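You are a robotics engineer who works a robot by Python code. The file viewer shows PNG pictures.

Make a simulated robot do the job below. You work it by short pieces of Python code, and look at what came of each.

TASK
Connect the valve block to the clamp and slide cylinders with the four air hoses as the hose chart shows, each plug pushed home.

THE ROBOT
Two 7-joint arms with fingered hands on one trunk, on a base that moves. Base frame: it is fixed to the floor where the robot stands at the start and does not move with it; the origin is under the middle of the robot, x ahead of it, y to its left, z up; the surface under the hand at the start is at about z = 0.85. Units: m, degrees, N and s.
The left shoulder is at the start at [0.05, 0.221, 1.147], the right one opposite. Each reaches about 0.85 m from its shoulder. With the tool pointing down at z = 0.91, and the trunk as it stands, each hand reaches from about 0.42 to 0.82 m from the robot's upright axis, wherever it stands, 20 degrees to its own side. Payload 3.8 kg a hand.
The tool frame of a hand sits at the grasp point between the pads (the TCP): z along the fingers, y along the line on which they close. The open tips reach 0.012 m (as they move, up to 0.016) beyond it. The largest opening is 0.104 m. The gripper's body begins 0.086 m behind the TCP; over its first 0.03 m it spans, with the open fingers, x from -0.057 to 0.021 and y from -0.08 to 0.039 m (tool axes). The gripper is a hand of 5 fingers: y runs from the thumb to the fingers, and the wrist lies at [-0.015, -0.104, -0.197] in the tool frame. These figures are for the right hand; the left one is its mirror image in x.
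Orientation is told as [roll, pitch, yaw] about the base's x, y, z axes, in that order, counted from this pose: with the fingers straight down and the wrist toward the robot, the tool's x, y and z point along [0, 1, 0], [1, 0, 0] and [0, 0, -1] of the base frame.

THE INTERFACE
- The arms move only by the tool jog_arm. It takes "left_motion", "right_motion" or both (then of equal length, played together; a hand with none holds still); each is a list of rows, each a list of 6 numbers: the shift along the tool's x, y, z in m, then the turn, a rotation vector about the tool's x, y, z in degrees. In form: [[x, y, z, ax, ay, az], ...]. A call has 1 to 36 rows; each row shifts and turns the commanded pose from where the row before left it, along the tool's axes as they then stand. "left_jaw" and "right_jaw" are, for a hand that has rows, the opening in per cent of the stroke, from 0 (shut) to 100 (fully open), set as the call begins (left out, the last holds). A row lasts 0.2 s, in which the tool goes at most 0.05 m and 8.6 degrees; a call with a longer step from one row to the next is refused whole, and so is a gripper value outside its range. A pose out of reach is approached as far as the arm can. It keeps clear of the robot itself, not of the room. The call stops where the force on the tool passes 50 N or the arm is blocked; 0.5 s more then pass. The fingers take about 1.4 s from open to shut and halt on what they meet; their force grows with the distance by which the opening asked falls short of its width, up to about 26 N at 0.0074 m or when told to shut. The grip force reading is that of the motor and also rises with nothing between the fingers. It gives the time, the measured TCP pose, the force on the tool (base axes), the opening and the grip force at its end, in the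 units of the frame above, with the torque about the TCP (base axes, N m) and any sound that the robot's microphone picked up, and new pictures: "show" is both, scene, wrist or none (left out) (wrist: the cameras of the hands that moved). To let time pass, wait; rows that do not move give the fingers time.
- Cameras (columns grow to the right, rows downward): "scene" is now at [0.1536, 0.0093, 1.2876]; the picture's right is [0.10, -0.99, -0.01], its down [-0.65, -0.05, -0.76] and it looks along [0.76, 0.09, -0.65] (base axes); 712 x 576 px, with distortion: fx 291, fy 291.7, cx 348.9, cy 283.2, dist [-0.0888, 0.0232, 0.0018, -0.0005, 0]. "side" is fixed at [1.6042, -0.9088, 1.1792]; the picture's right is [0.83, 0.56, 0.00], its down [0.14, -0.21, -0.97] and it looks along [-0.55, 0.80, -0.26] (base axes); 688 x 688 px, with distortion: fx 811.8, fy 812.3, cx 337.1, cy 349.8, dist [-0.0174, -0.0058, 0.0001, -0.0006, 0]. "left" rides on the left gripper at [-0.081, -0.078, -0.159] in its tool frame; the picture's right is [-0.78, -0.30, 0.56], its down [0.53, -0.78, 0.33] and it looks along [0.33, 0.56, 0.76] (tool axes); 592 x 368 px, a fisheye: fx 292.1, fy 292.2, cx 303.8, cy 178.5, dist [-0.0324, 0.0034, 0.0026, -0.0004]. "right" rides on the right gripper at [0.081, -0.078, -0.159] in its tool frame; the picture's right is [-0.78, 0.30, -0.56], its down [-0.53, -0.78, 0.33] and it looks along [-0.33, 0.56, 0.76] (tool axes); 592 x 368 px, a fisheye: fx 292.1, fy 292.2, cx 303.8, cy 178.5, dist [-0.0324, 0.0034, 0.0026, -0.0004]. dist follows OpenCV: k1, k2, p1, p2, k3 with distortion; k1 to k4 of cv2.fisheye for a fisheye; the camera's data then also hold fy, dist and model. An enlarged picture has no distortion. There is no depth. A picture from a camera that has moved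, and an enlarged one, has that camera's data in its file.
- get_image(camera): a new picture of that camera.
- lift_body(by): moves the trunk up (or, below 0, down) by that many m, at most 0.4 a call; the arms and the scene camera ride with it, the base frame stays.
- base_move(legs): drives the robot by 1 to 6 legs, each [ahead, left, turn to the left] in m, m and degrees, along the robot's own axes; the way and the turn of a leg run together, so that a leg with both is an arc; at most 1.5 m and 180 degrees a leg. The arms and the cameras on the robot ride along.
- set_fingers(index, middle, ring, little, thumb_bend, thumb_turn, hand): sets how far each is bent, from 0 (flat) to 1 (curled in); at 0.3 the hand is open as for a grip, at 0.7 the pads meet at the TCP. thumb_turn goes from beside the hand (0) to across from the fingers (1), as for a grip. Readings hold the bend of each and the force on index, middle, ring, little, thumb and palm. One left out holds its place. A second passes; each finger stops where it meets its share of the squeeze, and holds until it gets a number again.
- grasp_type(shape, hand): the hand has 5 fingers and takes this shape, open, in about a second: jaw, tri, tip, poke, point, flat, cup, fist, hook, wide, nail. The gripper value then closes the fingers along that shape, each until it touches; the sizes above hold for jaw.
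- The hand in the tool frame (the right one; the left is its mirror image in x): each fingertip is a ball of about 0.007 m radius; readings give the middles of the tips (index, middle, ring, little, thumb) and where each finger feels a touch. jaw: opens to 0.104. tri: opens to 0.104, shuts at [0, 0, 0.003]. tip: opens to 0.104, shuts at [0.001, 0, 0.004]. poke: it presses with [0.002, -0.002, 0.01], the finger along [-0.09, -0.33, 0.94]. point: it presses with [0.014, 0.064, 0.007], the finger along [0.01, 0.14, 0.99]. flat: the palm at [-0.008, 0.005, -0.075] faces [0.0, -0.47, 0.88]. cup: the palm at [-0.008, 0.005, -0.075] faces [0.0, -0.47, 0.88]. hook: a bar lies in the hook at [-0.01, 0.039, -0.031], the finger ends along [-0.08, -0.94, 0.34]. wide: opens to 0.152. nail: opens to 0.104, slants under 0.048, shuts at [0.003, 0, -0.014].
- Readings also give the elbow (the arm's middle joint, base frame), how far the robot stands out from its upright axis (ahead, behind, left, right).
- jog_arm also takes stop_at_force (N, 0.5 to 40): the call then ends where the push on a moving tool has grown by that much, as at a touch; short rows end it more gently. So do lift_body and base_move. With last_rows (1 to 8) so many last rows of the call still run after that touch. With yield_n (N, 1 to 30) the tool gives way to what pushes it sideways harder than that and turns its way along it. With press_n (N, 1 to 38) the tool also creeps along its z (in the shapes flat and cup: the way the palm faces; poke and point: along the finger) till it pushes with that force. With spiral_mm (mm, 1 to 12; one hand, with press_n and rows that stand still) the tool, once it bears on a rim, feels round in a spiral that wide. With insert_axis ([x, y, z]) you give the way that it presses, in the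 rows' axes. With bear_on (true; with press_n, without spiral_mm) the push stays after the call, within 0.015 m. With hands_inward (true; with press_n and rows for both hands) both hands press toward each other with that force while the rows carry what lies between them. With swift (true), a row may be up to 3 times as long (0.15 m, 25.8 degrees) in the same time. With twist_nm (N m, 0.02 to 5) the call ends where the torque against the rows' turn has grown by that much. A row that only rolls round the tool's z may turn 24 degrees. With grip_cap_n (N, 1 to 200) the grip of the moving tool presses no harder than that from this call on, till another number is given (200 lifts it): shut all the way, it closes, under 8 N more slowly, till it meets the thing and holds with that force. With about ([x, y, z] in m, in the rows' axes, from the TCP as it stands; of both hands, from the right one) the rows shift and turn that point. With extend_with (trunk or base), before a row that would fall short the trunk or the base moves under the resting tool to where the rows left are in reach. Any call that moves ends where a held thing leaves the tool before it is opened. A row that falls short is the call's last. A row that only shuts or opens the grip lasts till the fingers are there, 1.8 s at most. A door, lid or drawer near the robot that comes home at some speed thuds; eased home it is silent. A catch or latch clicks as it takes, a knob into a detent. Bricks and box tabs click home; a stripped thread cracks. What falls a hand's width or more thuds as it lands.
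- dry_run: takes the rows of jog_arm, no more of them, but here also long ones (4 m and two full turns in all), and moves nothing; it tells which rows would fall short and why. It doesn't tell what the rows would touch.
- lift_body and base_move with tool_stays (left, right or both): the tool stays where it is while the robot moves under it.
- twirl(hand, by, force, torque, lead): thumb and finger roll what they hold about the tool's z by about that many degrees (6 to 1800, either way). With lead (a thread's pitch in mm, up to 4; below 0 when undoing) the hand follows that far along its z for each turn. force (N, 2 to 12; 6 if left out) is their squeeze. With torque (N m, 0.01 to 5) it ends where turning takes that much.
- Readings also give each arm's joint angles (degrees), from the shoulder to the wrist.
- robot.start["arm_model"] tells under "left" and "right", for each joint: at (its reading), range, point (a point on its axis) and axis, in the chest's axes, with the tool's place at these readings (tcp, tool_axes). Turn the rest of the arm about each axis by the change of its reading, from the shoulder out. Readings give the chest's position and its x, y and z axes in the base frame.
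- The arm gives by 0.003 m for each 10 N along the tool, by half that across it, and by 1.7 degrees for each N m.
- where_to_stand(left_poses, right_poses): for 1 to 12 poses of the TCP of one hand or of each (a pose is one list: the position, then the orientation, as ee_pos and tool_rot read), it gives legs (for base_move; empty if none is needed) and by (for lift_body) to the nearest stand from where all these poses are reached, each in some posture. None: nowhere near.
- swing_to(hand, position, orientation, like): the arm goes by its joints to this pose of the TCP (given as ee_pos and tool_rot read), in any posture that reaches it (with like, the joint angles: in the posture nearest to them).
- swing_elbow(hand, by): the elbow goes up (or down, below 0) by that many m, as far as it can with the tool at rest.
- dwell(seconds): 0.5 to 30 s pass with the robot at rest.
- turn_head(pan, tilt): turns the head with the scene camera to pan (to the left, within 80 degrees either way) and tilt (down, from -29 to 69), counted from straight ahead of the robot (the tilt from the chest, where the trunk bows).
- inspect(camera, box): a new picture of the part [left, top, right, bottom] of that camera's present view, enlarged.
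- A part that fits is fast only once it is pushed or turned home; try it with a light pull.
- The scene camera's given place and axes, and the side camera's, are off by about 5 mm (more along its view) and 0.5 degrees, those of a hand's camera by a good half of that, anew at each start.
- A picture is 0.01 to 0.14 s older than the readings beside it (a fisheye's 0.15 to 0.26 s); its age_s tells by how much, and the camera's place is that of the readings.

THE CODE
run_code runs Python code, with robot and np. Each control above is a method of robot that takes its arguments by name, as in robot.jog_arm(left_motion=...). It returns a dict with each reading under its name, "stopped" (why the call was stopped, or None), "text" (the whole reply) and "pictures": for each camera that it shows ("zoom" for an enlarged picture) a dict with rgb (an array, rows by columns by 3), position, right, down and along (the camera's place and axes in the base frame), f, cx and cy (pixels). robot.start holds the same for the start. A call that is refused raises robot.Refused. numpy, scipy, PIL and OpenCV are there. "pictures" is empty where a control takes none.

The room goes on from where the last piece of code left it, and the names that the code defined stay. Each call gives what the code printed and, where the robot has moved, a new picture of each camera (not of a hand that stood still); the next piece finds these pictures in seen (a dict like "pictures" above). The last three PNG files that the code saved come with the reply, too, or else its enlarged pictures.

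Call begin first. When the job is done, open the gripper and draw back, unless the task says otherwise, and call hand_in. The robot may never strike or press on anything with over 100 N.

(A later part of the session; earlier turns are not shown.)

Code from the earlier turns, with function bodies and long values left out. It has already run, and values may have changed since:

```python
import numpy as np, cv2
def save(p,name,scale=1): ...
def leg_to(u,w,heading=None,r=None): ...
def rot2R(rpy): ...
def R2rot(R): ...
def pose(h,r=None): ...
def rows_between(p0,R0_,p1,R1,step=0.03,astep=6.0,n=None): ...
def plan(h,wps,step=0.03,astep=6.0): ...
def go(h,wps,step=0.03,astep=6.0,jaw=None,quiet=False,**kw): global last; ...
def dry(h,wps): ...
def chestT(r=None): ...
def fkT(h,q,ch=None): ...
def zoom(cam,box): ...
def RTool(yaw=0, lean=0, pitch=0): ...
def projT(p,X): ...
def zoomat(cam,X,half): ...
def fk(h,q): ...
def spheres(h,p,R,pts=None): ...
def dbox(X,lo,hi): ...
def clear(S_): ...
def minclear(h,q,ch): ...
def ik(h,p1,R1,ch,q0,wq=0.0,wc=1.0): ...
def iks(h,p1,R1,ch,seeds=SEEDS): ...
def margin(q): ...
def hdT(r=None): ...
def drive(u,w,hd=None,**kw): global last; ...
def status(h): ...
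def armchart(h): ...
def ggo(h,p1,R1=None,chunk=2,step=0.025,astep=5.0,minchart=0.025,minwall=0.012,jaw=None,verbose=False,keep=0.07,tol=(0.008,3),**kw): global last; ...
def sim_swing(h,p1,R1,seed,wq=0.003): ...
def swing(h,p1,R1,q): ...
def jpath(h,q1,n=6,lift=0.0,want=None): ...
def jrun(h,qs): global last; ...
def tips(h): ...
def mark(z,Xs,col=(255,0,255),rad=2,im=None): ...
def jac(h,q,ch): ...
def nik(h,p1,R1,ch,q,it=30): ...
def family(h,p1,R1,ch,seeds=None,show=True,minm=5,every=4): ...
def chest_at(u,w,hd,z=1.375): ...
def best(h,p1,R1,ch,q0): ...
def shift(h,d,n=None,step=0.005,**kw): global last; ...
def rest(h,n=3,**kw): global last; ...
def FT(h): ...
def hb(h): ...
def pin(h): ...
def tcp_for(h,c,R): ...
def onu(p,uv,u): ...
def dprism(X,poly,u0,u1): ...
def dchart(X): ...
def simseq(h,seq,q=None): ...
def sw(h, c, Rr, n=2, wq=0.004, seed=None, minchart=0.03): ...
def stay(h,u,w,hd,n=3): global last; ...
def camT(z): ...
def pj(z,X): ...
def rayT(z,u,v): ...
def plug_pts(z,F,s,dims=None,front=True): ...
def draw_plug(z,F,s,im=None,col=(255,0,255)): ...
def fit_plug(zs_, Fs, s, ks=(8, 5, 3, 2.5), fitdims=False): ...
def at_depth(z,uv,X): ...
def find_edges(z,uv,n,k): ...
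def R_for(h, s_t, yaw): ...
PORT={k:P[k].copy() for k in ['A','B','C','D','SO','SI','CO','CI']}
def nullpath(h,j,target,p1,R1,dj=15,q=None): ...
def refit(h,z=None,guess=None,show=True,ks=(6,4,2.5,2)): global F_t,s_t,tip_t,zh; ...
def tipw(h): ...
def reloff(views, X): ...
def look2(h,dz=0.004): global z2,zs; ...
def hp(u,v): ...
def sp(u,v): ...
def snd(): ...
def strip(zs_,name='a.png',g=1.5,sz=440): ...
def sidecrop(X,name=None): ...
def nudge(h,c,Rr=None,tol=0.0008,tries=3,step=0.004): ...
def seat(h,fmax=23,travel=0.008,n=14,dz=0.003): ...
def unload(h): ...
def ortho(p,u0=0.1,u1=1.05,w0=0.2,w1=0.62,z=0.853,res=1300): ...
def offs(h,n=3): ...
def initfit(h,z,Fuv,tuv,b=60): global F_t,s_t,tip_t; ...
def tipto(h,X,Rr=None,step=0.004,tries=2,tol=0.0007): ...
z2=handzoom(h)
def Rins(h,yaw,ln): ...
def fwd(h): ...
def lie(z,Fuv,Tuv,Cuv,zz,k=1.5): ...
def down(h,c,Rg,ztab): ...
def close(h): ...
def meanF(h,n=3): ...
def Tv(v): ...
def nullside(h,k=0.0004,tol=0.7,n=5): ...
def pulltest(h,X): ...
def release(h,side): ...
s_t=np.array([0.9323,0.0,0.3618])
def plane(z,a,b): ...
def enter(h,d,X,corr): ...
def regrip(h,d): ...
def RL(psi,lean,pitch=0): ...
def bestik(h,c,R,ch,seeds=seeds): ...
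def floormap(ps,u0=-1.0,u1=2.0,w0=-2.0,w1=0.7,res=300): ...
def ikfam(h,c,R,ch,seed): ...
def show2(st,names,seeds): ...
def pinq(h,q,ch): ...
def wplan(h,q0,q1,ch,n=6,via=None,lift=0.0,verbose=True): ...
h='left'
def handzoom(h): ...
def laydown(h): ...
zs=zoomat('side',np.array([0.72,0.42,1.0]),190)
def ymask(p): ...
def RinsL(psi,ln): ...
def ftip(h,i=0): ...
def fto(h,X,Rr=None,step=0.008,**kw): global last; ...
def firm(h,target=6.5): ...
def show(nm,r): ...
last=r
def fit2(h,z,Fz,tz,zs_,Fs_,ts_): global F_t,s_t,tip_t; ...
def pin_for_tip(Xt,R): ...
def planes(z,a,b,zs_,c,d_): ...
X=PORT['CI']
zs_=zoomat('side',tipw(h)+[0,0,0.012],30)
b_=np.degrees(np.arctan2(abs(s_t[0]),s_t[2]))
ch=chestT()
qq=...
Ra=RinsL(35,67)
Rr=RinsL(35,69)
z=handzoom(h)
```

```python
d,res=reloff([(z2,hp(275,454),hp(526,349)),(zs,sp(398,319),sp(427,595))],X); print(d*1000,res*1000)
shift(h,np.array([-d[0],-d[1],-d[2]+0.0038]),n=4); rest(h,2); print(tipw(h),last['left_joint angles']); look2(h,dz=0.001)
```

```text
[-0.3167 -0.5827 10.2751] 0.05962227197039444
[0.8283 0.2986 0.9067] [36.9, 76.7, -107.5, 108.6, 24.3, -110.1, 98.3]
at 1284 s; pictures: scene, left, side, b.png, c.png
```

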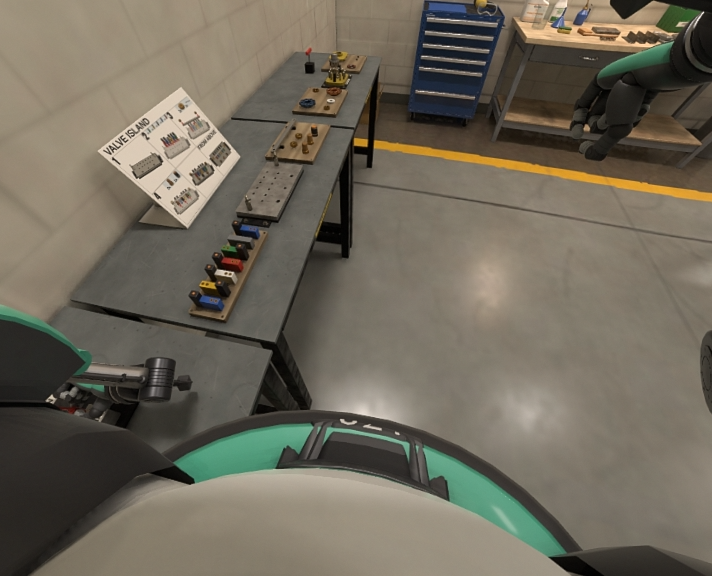

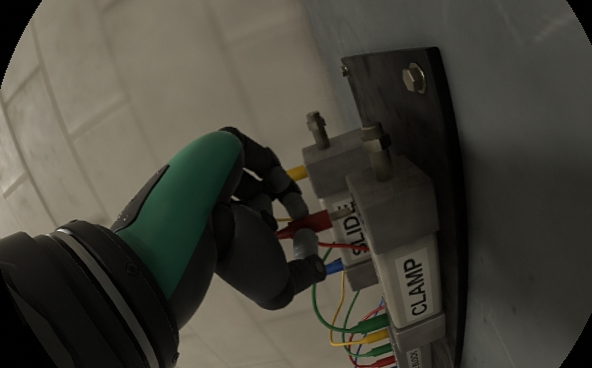

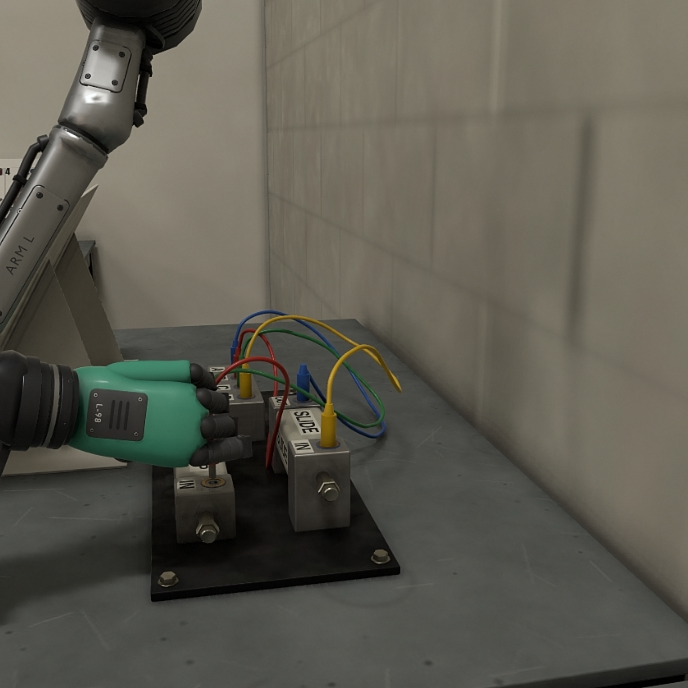

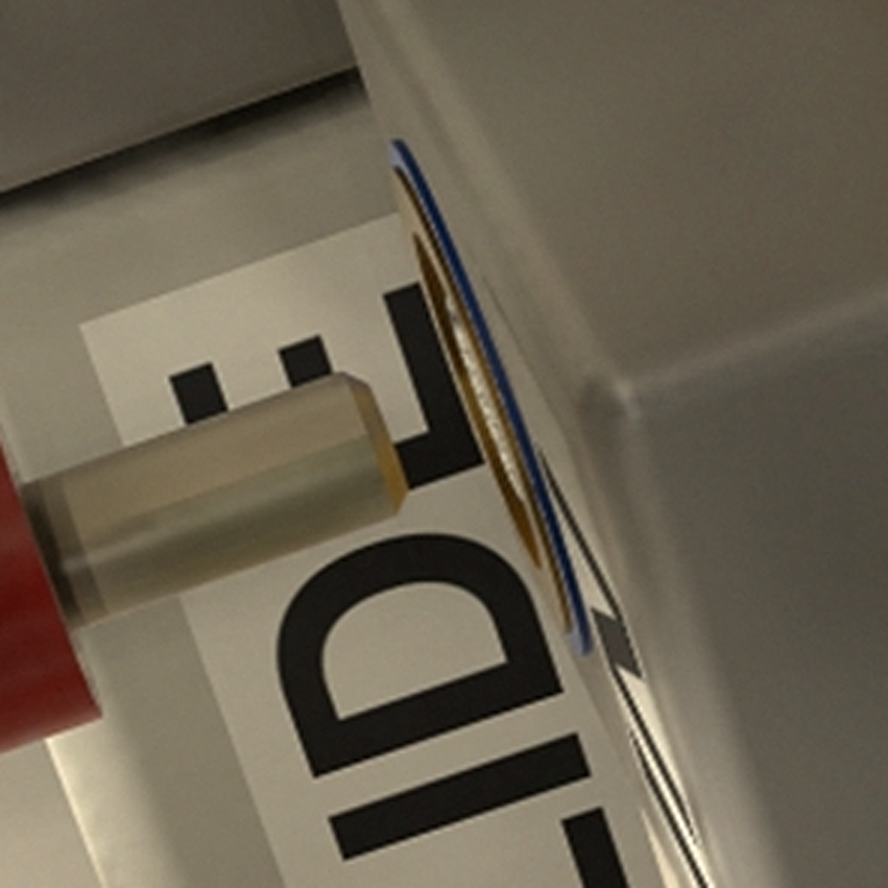

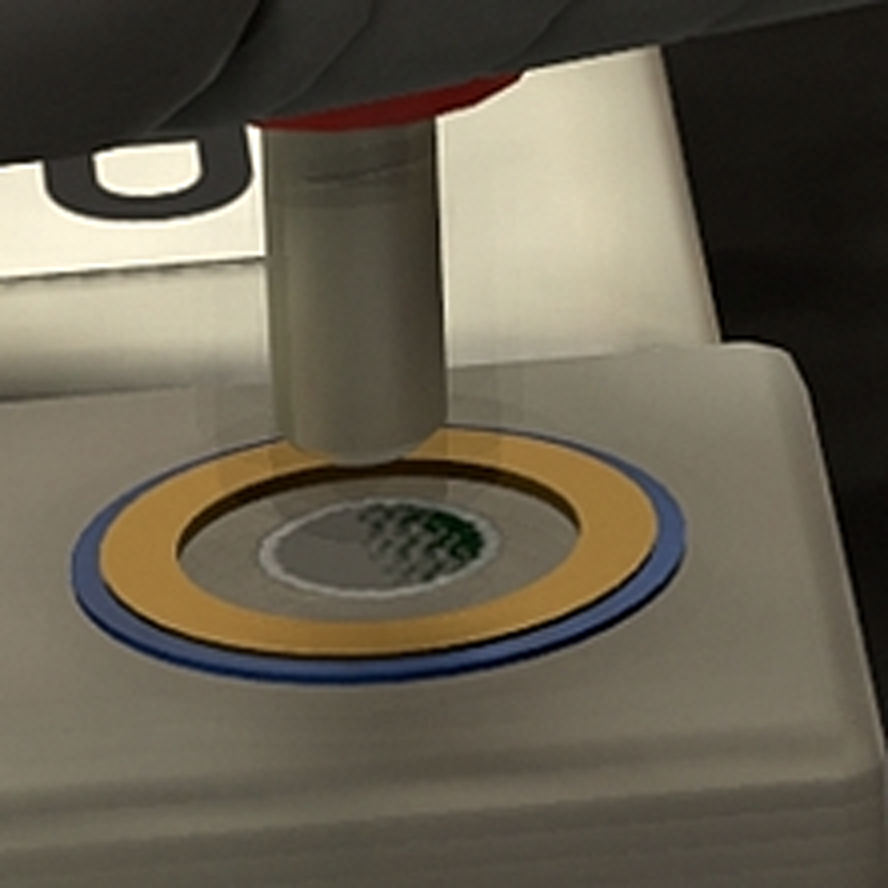

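```python
d,res=reloff([(z2,hp(384,438),hp(488,398)),(zs,sp(362,439),sp(378,548))],X); print(d*1000,res*1000)
p0=pose(h)[0]
shift(h,np.array([-d[0],-d[1],-0.0015]),n=2); rest(h,2); print((pose(h)[0]-p0)*1000,FT(h))
for i in range(4):
    shift(h,np.array([0,0,-0.0018]),n=2); rest(h,2); print((pose(h)[0]-p0)*1000,FT(h),last['left_joint angles'])
    if FT(h)[2]>2.5: break
za=handzoom(h); zc=zoomat('side',X+np.array([0,0,0.010]),25); strip([za,zc],sz=600,g=1.7); hb(h)
```

```text
[ 0.1046 -0.3969  4.1762] 0.02011921235094519
[-0.5047 -0.3396 -2.5   ] [ 0.6263 -0.3712  0.8   ]
[ 1.1878 -0.5283 -4.1   ] [ 0.7187  0.4044 -0.1   ] [36.6, 76.1, -107.5, 107.7, 24.4, -109.8, 98.4]
[ 1.5234 -1.1744 -6.4   ] [-0.5339  1.1467  0.2   ] [36.5, 75.9, -107.5, 107.3, 24.4, -109.6, 98.5]
[ 1.2683 -0.1769 -9.8   ] [0.7834 0.1903 1.3   ] [36.3, 75.6, -107.5, 106.9, 24.4, -109.4, 98.7]
[ 1.6688 -1.0369 -9.3   ] [0.1453 0.1374 1.    ] [36.2, 75.4, -107.5, 106.7, 24.5, -109.3, 98.7]
t 1290.2 None [0.8211 0.303  0.9283] F [0.1 0.1 1. ] op 0.005 gf 8.4 ff [9.8, 0.0, 0.1, 0.0, 9.2, 0.0] tips [-0.0027, 0.0086, -0.0131] [-0.0018, -0.0129, -0.0152] touch [[-0.0029, 0.0032, -0.0111], None, None, None, [-0.0018, -0.0081, -0.0121]]
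at 1290 s; pictures: scene, left, side, a.png
```

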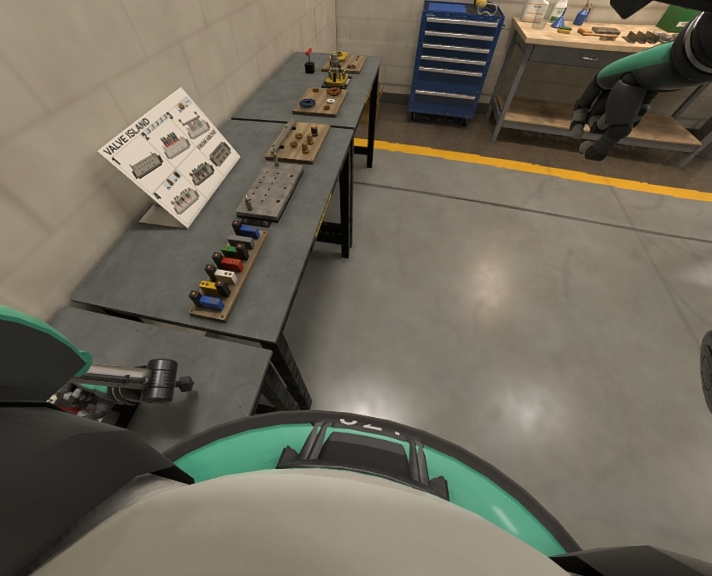

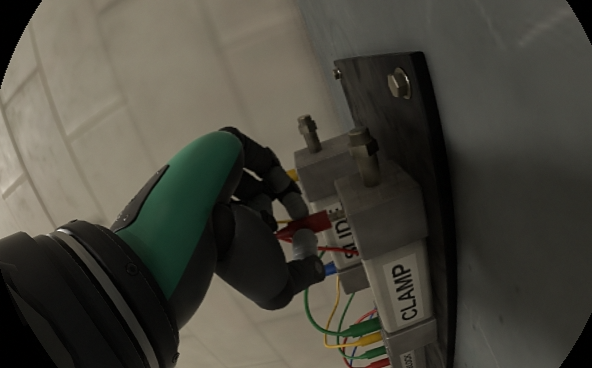

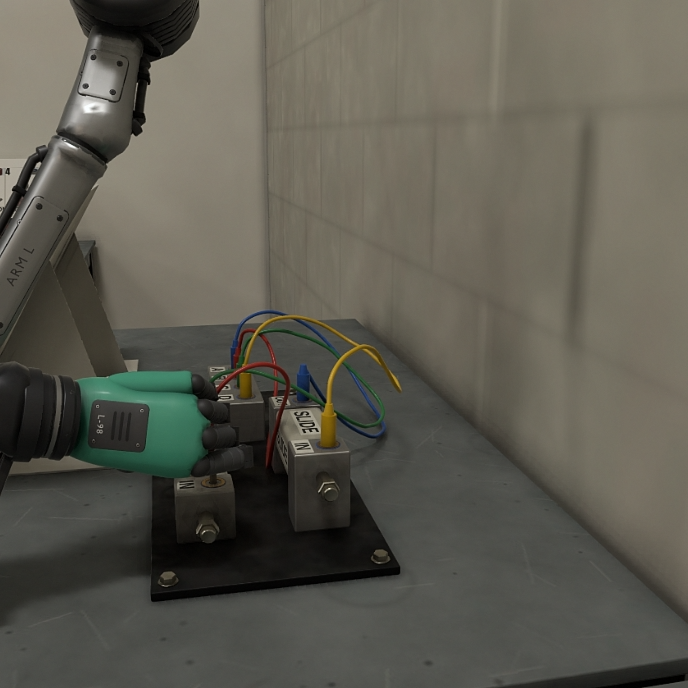

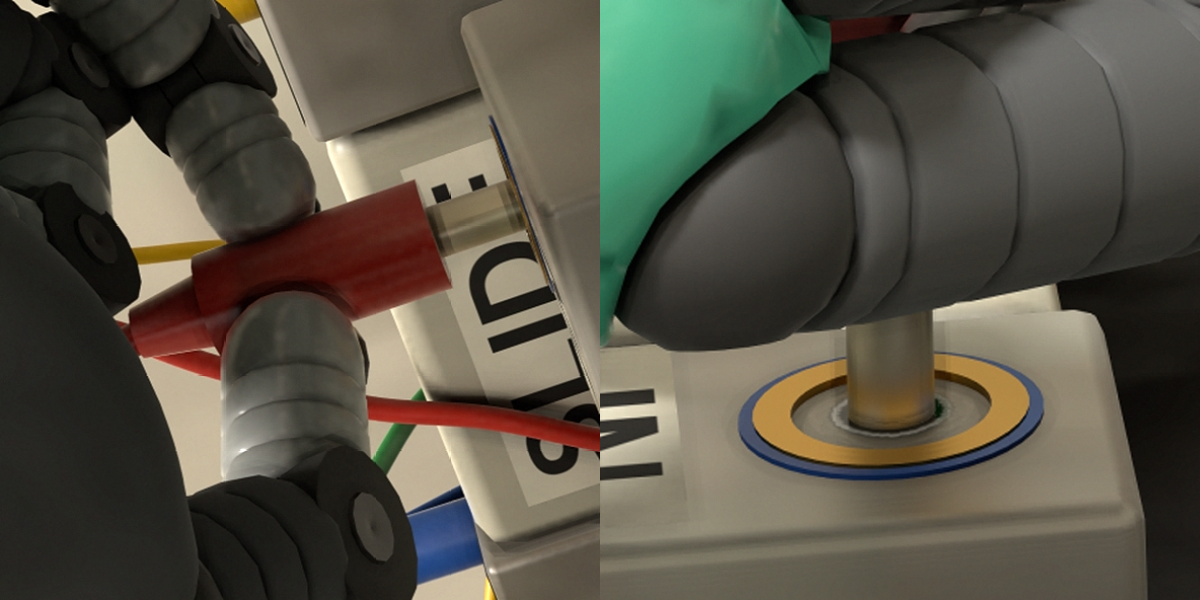

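```python
rest(h,2,left_jaw=0,grip_cap_n=14)
seat(h,fmax=6,travel=0.008,n=6,dz=0.002)
za=handzoom(h); zc=zoomat('side',X+np.array([0,0,0.010]),25); strip([za,zc],sz=600,g=1.7); print(status(h)); hb(h); print(last['left_joint angles'])
```

```text
[-1.1  0.9  0. ] F [-0.6 -0.5  2.2] tips x -0.0029 -0.0018 op 0.0055
   [-1.2  0.7 -3.5] F [-1.2 -1.9  2.3] tips x -0.0048 -0.0003 op 0.0053
   [-0.2 -0.8 -4.3] F [0.  1.6 4.6] tips x -0.003 -0.0024 op 0.0053
   [-3.6  0.3 -6.4] F [1.2 1.4 7.3] tips x -0.003 -0.0006 op 0.0054
{'chart': 0.164, 'wall': 0.28, 'table': 0.025, 'valve': 0.194, 'slide': 0.049, 'clamp': 0.017, 'card': 0.286}
t 1295.9 None [0.8175 0.3033 0.9219] F [1.2 1.4 7.3] op 0.0054 gf 13.5 ff [15.0, 0.1, 0.1, 0.0, 12.8, 0.1] tips [-0.003, 0.0087, -0.0122] [-0.0006, -0.0128, -0.0149] touch [[-0.0039, 0.0043, -0.0105], None, None, None, [-0.0021, -0.0072, -0.0119]]
[35.6, 74.2, -107.4, 105.3, 24.6, -108.9, 99.3]
at 1296 s; pictures: scene, left, side, a.png
```

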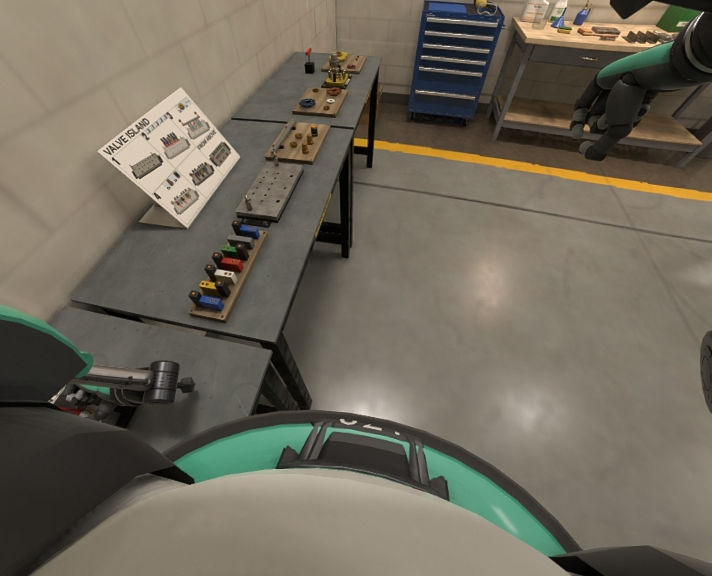

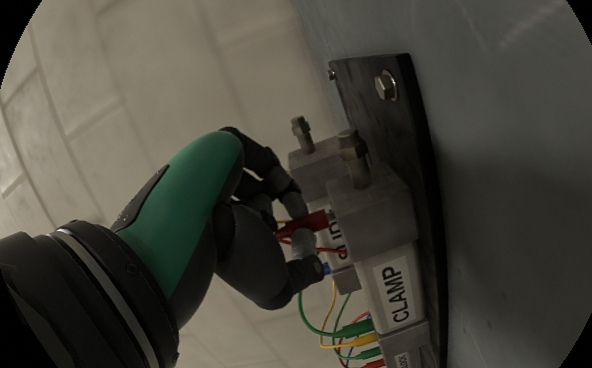

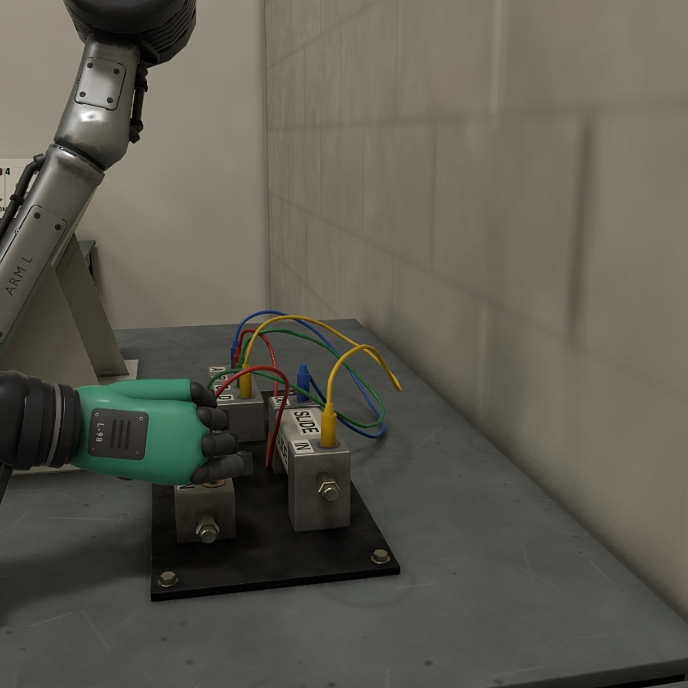

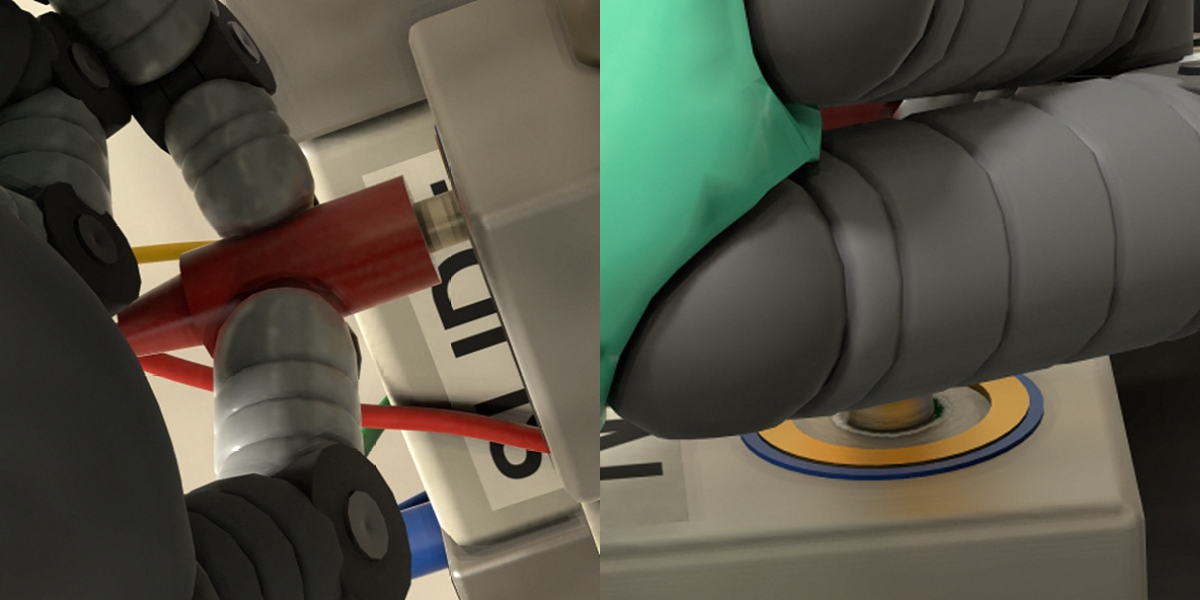

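```python
unload(h)
rest(h,5,left_jaw=19); hb(h); z0=handzoom(h)
c=pin(h)+fwd(h)*0.002+np.array([0,0,-0.0005])
print(nudge(h,c,RL(35,66),tries=1)); z1_=handzoom(h)
rest(h,7,left_jaw=0,grip_cap_n=12); hb(h)
nullside(h,n=3)
z=handzoom(h); strip([z0,z1_,z],g=1.7); print(status(h),last['left_joint angles'])
```

```text
unloaded [0.1 0.1 1. ]
t 1299.5 None [0.8206 0.303  0.9243] F [-0.3  0.4 -0.1] op 0.0201 gf 0.1 ff [0.0, 0.0, 0.1, 0.1, 0.0, 0.1] tips [-0.0021, 0.0169, -0.014] [-0.0025, -0.0178, -0.0149] touch None
[-0.0001  0.0004 -0.0012]
t 1303.4 None [0.819  0.3047 0.9217] F [ 1.6 -1.1 -0.6] op 0.0066 gf 11.9 ff [10.3, 0.0, 0.0, 0.0, 10.0, 0.1] tips [-0.0042, 0.0094, -0.0136] [-0.0025, -0.0128, -0.0149] touch [[-0.0027, 0.0047, -0.0123], None, None, None, [-0.0023, -0.0081, -0.0146]]
  F [ 0.39 -0.64 -0.11] [0.8189 0.3048 0.9218]
  F [ 0.82 -0.37  0.09] [0.8189 0.3048 0.9218]
  F [ 0.49 -0.3  -0.39] [0.8188 0.3049 0.9218]
{'chart': 0.164, 'wall': 0.273, 'table': 0.04, 'valve': 0.195, 'slide': 0.048, 'clamp': 0.017, 'card': 0.285} [36.0, 77.7, -106.8, 108.2, 24.2, -104.7, 97.8]
at 1306 s; pictures: scene, left, side, a.png
```

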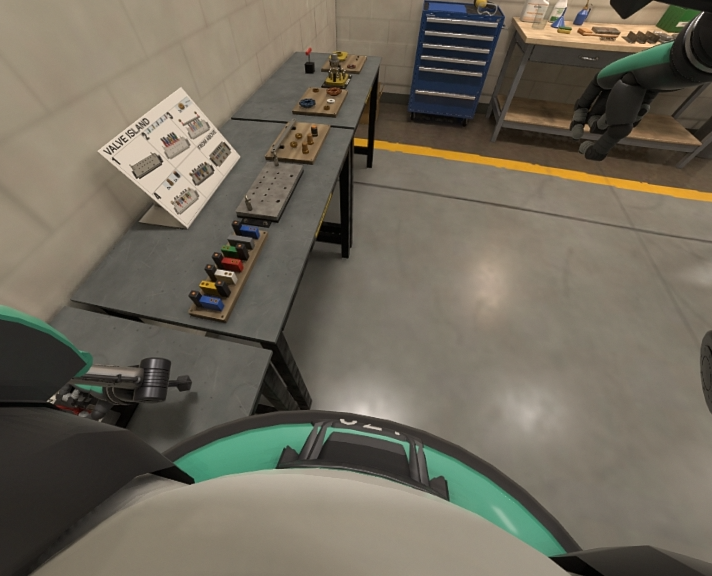

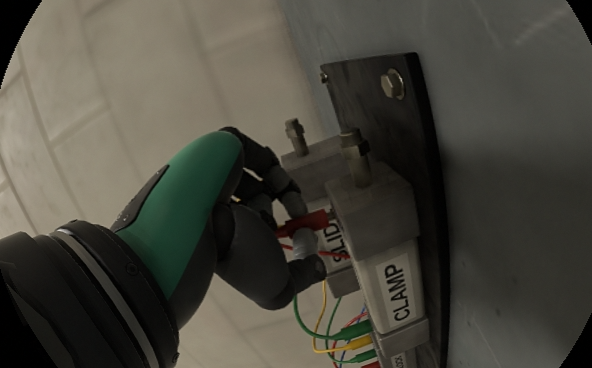

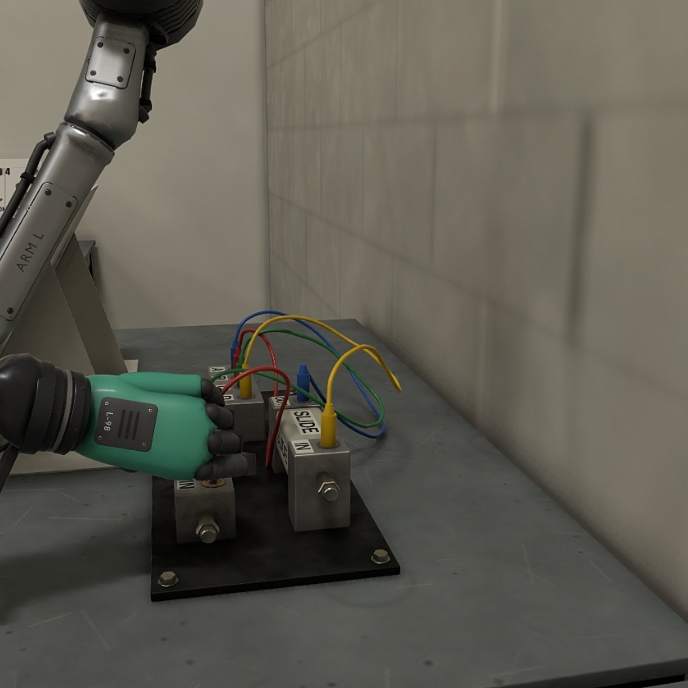

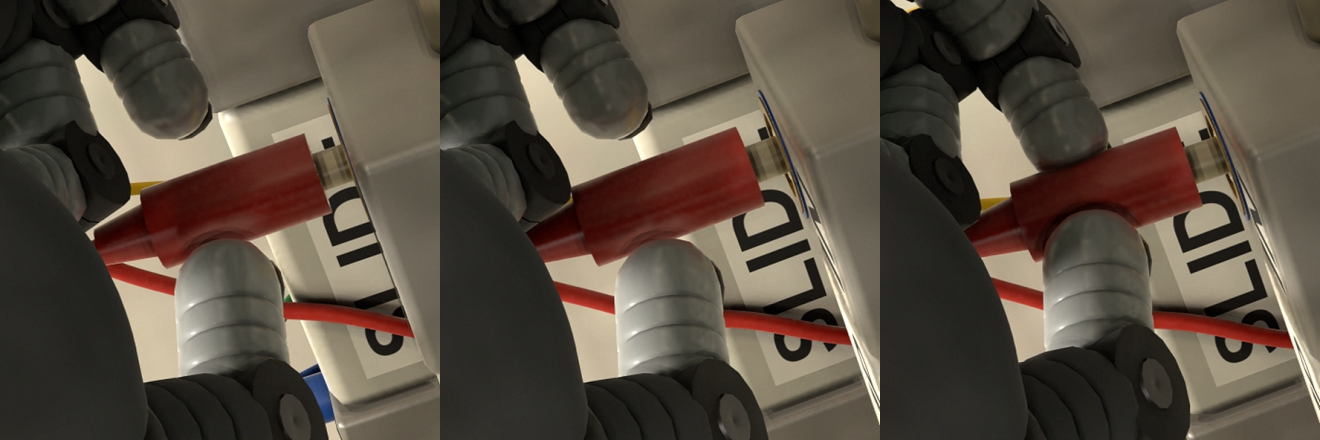

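```python
rest(h,5,left_jaw=0,grip_cap_n=26); hb(h); nullside(h,n=3,tol=1.0)
z0=handzoom(h)
seat(h,fmax=21,travel=0.013)
za=handzoom(h); strip([z0,za],sz=600,g=1.7); print(status(h)); hb(h)
```

```text
t 1307.2 None [0.819  0.3052 0.922 ] F [0.4 0.4 0.9] op 0.0055 gf 26.0 ff [22.7, 0.0, 0.0, 0.0, 21.8, 0.0] tips [-0.0042, 0.0094, -0.0136] [-0.0025, -0.0128, -0.0149] touch [[-0.0046, 0.0043, -0.0108], None, None, None, [-0.0036, -0.0079, -0.0123]]
  F [0.22 0.68 1.08] [0.819  0.3052 0.922 ]
   [ 0.   0.1 -1.8] F [-0.6  1.5  6.4] tips x -0.0042 -0.0004 op 0.0054
   [ 0.6 -0.4 -2.6] F [-0.5  0.8 10.2] tips x -0.0042 -0.0009 op 0.0054
   [ 0.7  0.3 -4.3] F [ 0.1  0.8 14. ] tips x -0.0042 -0.0012 op 0.0056
   [-0.3 -0.1 -7. ] F [-0.  -0.3  9.5] tips x -0.0042 -0.002 op 0.0055
   [ 1.  -0.2 -8.3] F [-0.5  0.9 17.9] tips x -0.0042 -0.0008 op 0.0054
   [  0.5  -1.1 -11.4] F [-0.4 -0.9 22.5] tips x -0.0026 0.0009 op 0.0058
{'chart': 0.164, 'wall': 0.279, 'table': 0.027, 'valve': 0.195, 'slide': 0.048, 'clamp': 0.006, 'card': 0.284}
t 1314.9 None [0.8196 0.3041 0.9106] F [-0.4 -0.9 22.5] op 0.0058 gf 26.5 ff [25.6, 0.0, 0.0, 0.0, 26.6, 0.1] tips [-0.0026, 0.0088, -0.0138] [0.0009, -0.0121, -0.0164] touch [[-0.0044, 0.005, -0.0101], None, None, None, [-0.0002, -0.0072, -0.0131]]
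at 1315 s; pictures: scene, left, side, a.png
```

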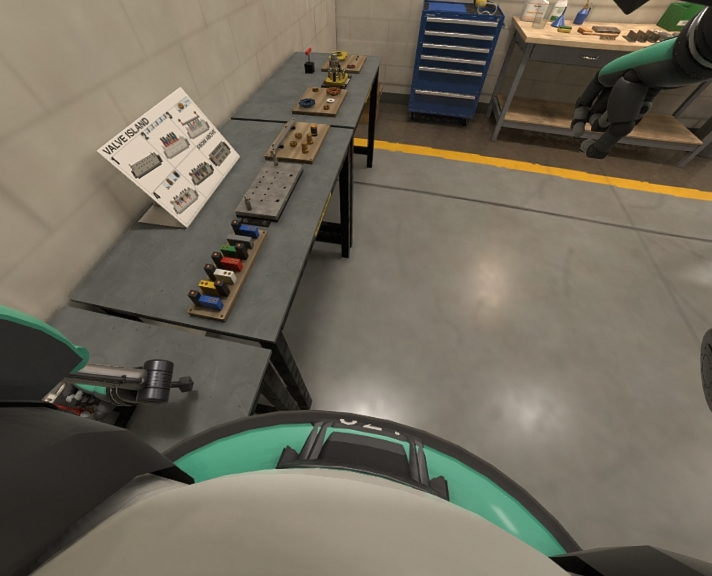

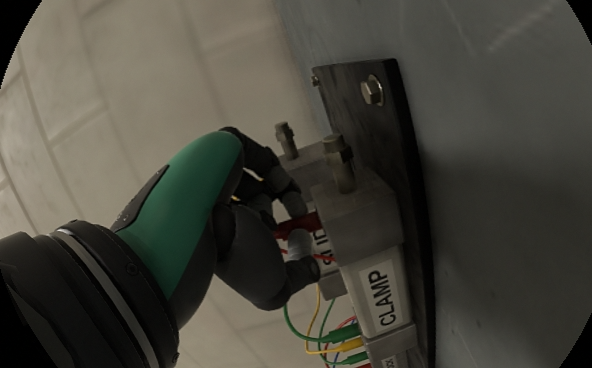

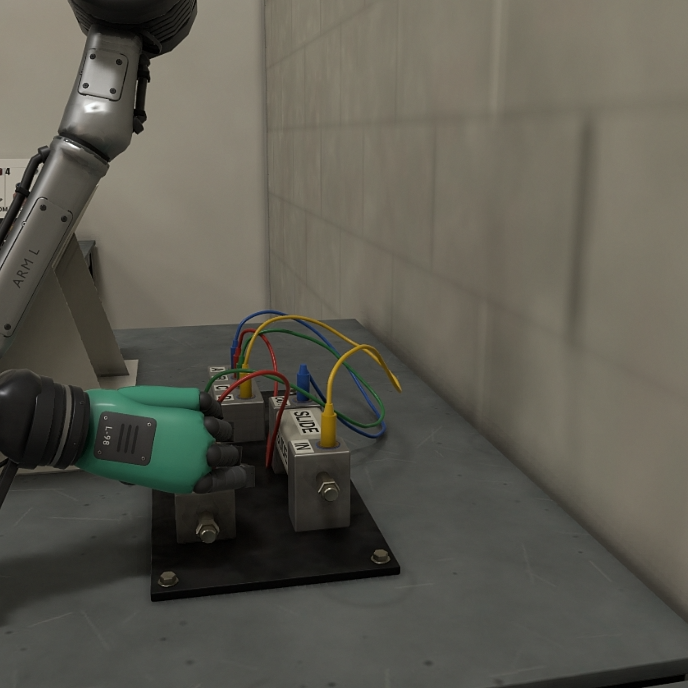

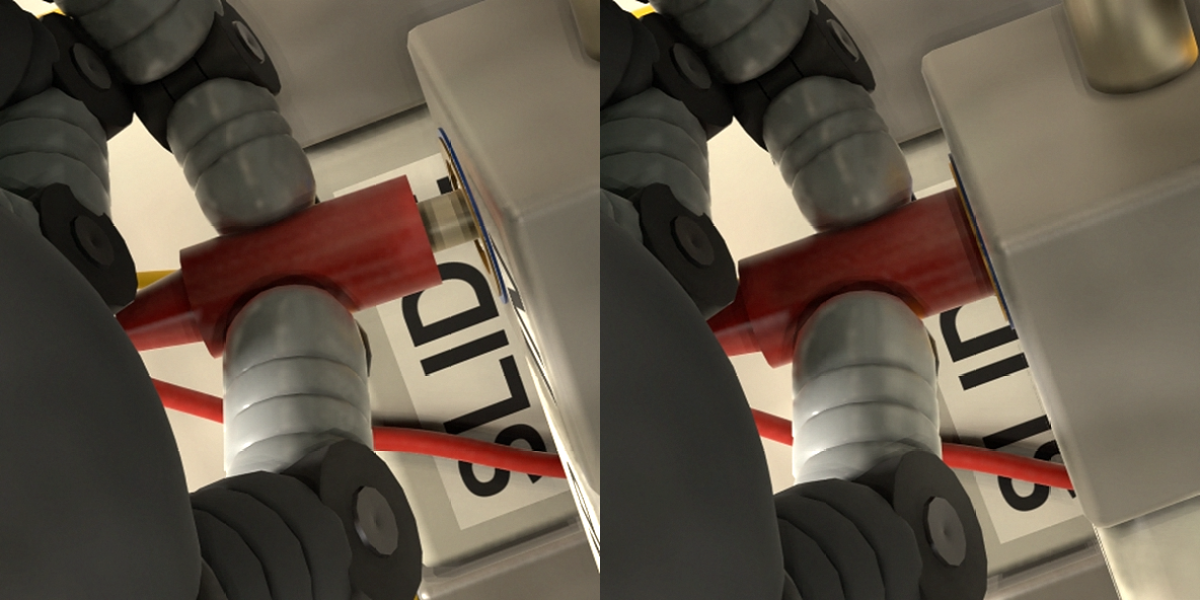

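```python
unload(h); release(h,+0.5)
shift(h,-fwd(h)*0.035+np.array([0,0,0.012]),n=5,stop_at_force=5); hb(h); print(last['left_joint angles'])
za=zoomat(h,X+[0,0,0.015],50); zc=zoomat('side',X+np.array([0,0,0.014]),30); strip([za,zc],sz=650,g=1.7); print(status(h))
```

```text
unloaded [ 0.8  0.  -0.2]
t 1320.8 None [0.8196 0.3053 0.9153] F [-0.2  0.5  0.2] op 0.0213 gf 0.1 ff [0.0, 0.0, 0.1, 0.1, 0.0, 0.0] tips [-0.0017, 0.0181, -0.0135] [-0.0019, -0.0177, -0.015] touch None
t 1321.6 None [0.8246 0.3002 0.9193] F [ 0.4 -0.3 -0.2] op 0.0213 gf 0.1 ff [0.1, 0.1, 0.0, 0.0, 0.0, 0.0] tips [-0.0017, 0.0181, -0.0135] [-0.0019, -0.0177, -0.015] touch None
t 1322.9 None [0.8327 0.2969 0.9393] F [-0.2 -0.1 -0.1] op 0.0213 gf 0.0 ff [0.0, 0.1, 0.0, 0.1, 0.0, 0.0] tips [-0.0017, 0.0181, -0.0135] [-0.0019, -0.0177, -0.015] touch None
{'chart': 0.171, 'wall': 0.27, 'table': 0.058, 'valve': 0.214, 'slide': 0.058, 'clamp': 0.035, 'card': 0.273}
t 1324.9 None [0.8631 0.2752 0.9516] F [-0.1 -0.1  0.5] op 0.0213 gf 0.0 ff [0.0, 0.1, 0.0, 0.0, 0.0, 0.0] tips [-0.0017, 0.0181, -0.0135] [-0.0019, -0.0177, -0.015] touch None
[43.0, 76.8, -105.6, 112.8, 27.3, -112.2, 93.6]
{'chart': 0.185, 'wall': 0.274, 'table': 0.07, 'valve': 0.251, 'slide': 0.089, 'clamp': 0.056, 'card': 0.246}
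at 1325 s; pictures: scene, left, side, a.png
```

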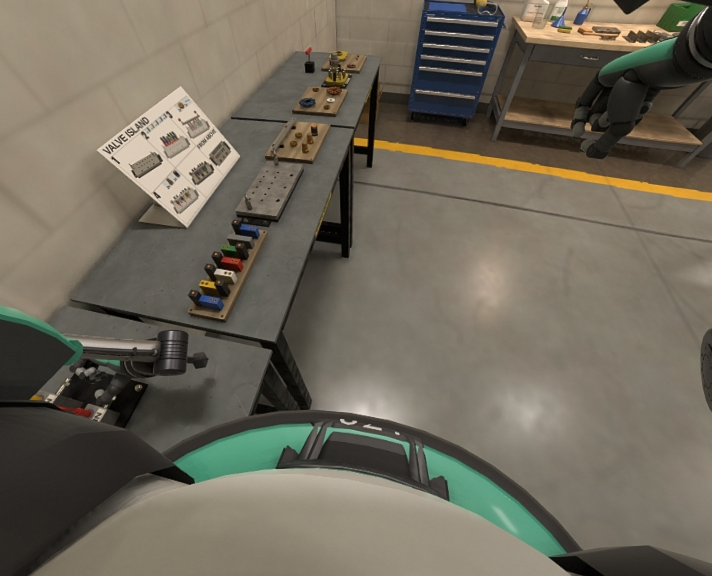

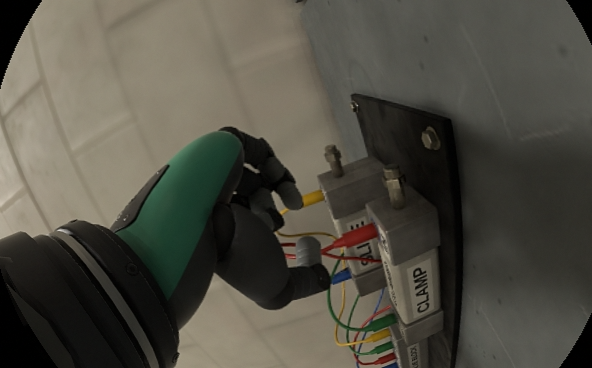

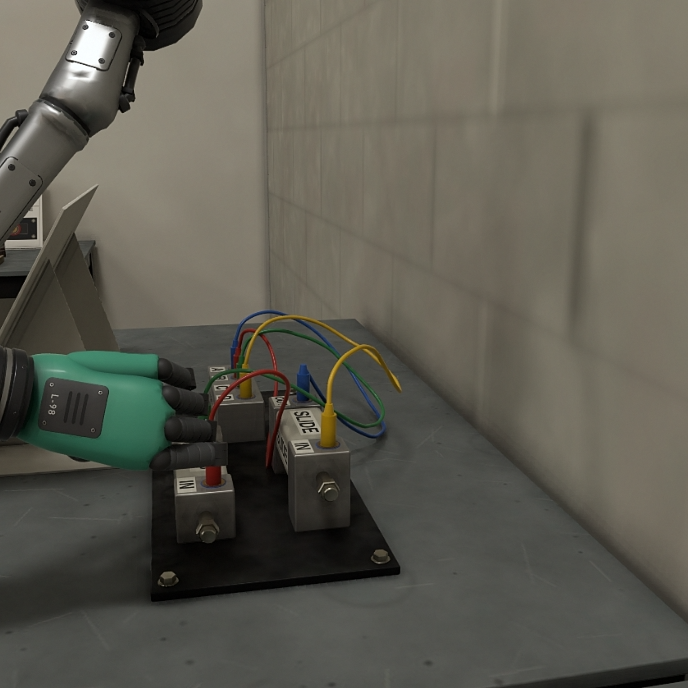

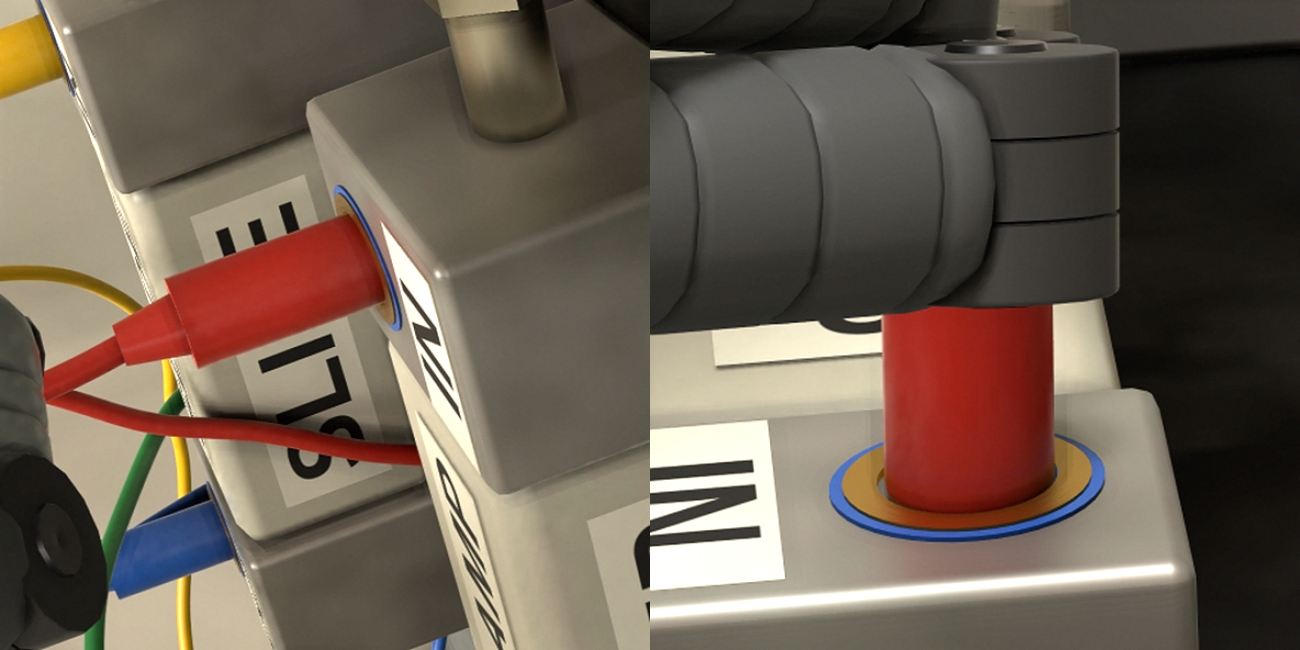

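```python
sw(h,(0.90,0.21,0.975),RL(30,55),n=2); hb(h)
zz=[zoomat('side',PORT[k]+np.array([0,0,0.015]),28) for k in ('CO','CI','SO','SI')]
strip(zz,'a.png',g=1.7,sz=420)
save(np.clip(zoom('side',[205,330,275,410])['rgb']*1.6,0,255).astype(np.uint8),'b.png',1.3)
save(np.clip(zoom('side',[140,280,420,560])['rgb']*1.4,0,255).astype(np.uint8),'c.png',1.4)
print(PORT)
```

```text
t 1326.0 None [60.9, 76.1, -120.9, 118.0, 34.5, -111.9, 100.7] dq 3 0.206 0.274
  t 1326.9 None [63.6, 75.8, -119.9, 121.8, 38.4, -112.4, 105.4] dq 6 0.213 0.276
t 1326.9 stopped None
  left T [0.8886 0.2171 0.9684] rot [55.0, -0.1, 16.5] F [-0.6, 0.6, -1.1] op 0.0213 gf 0.1 q [63.6, 75.8, -119.9, 121.8, 38.4, -112.4, 105.4] elbT [0.8422 0.2538 1.3196]
  base T [ 0.7569 -0.2472] -43.2 chest [ 0.7279 -0.2446  1.3752] trunk [-0.447, 0.01]
t 1326.9 None [0.8886 0.2171 0.9684] F [-0.8  0.  -1.1] op 0.0213 gf 0.1 ff [0.0, 0.0, 0.0, 0.1, 0.1, 0.0] tips [-0.0017, 0.0181, -0.0135] [-0.0019, -0.0177, -0.015] touch None
{'A': array([0.4932, 0.3493, 0.9012]), 'B': array([0.5314, 0.3486, 0.9012]), 'C': array([0.5691, 0.3483, 0.9008]), 'D': array([0.6058, 0.3487, 0.9003]), 'SO': array([0.7025, 0.3955, 0.9237]), 'SI': array([0.8263, 0.3945, 0.9233]), 'CO': array([0.7015, 0.2983, 0.8976]), 'CI': array([0.8253, 0.2976, 0.8969])}
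at 1327 s; pictures: scene, left, side, a.png, b.png, c.png
```

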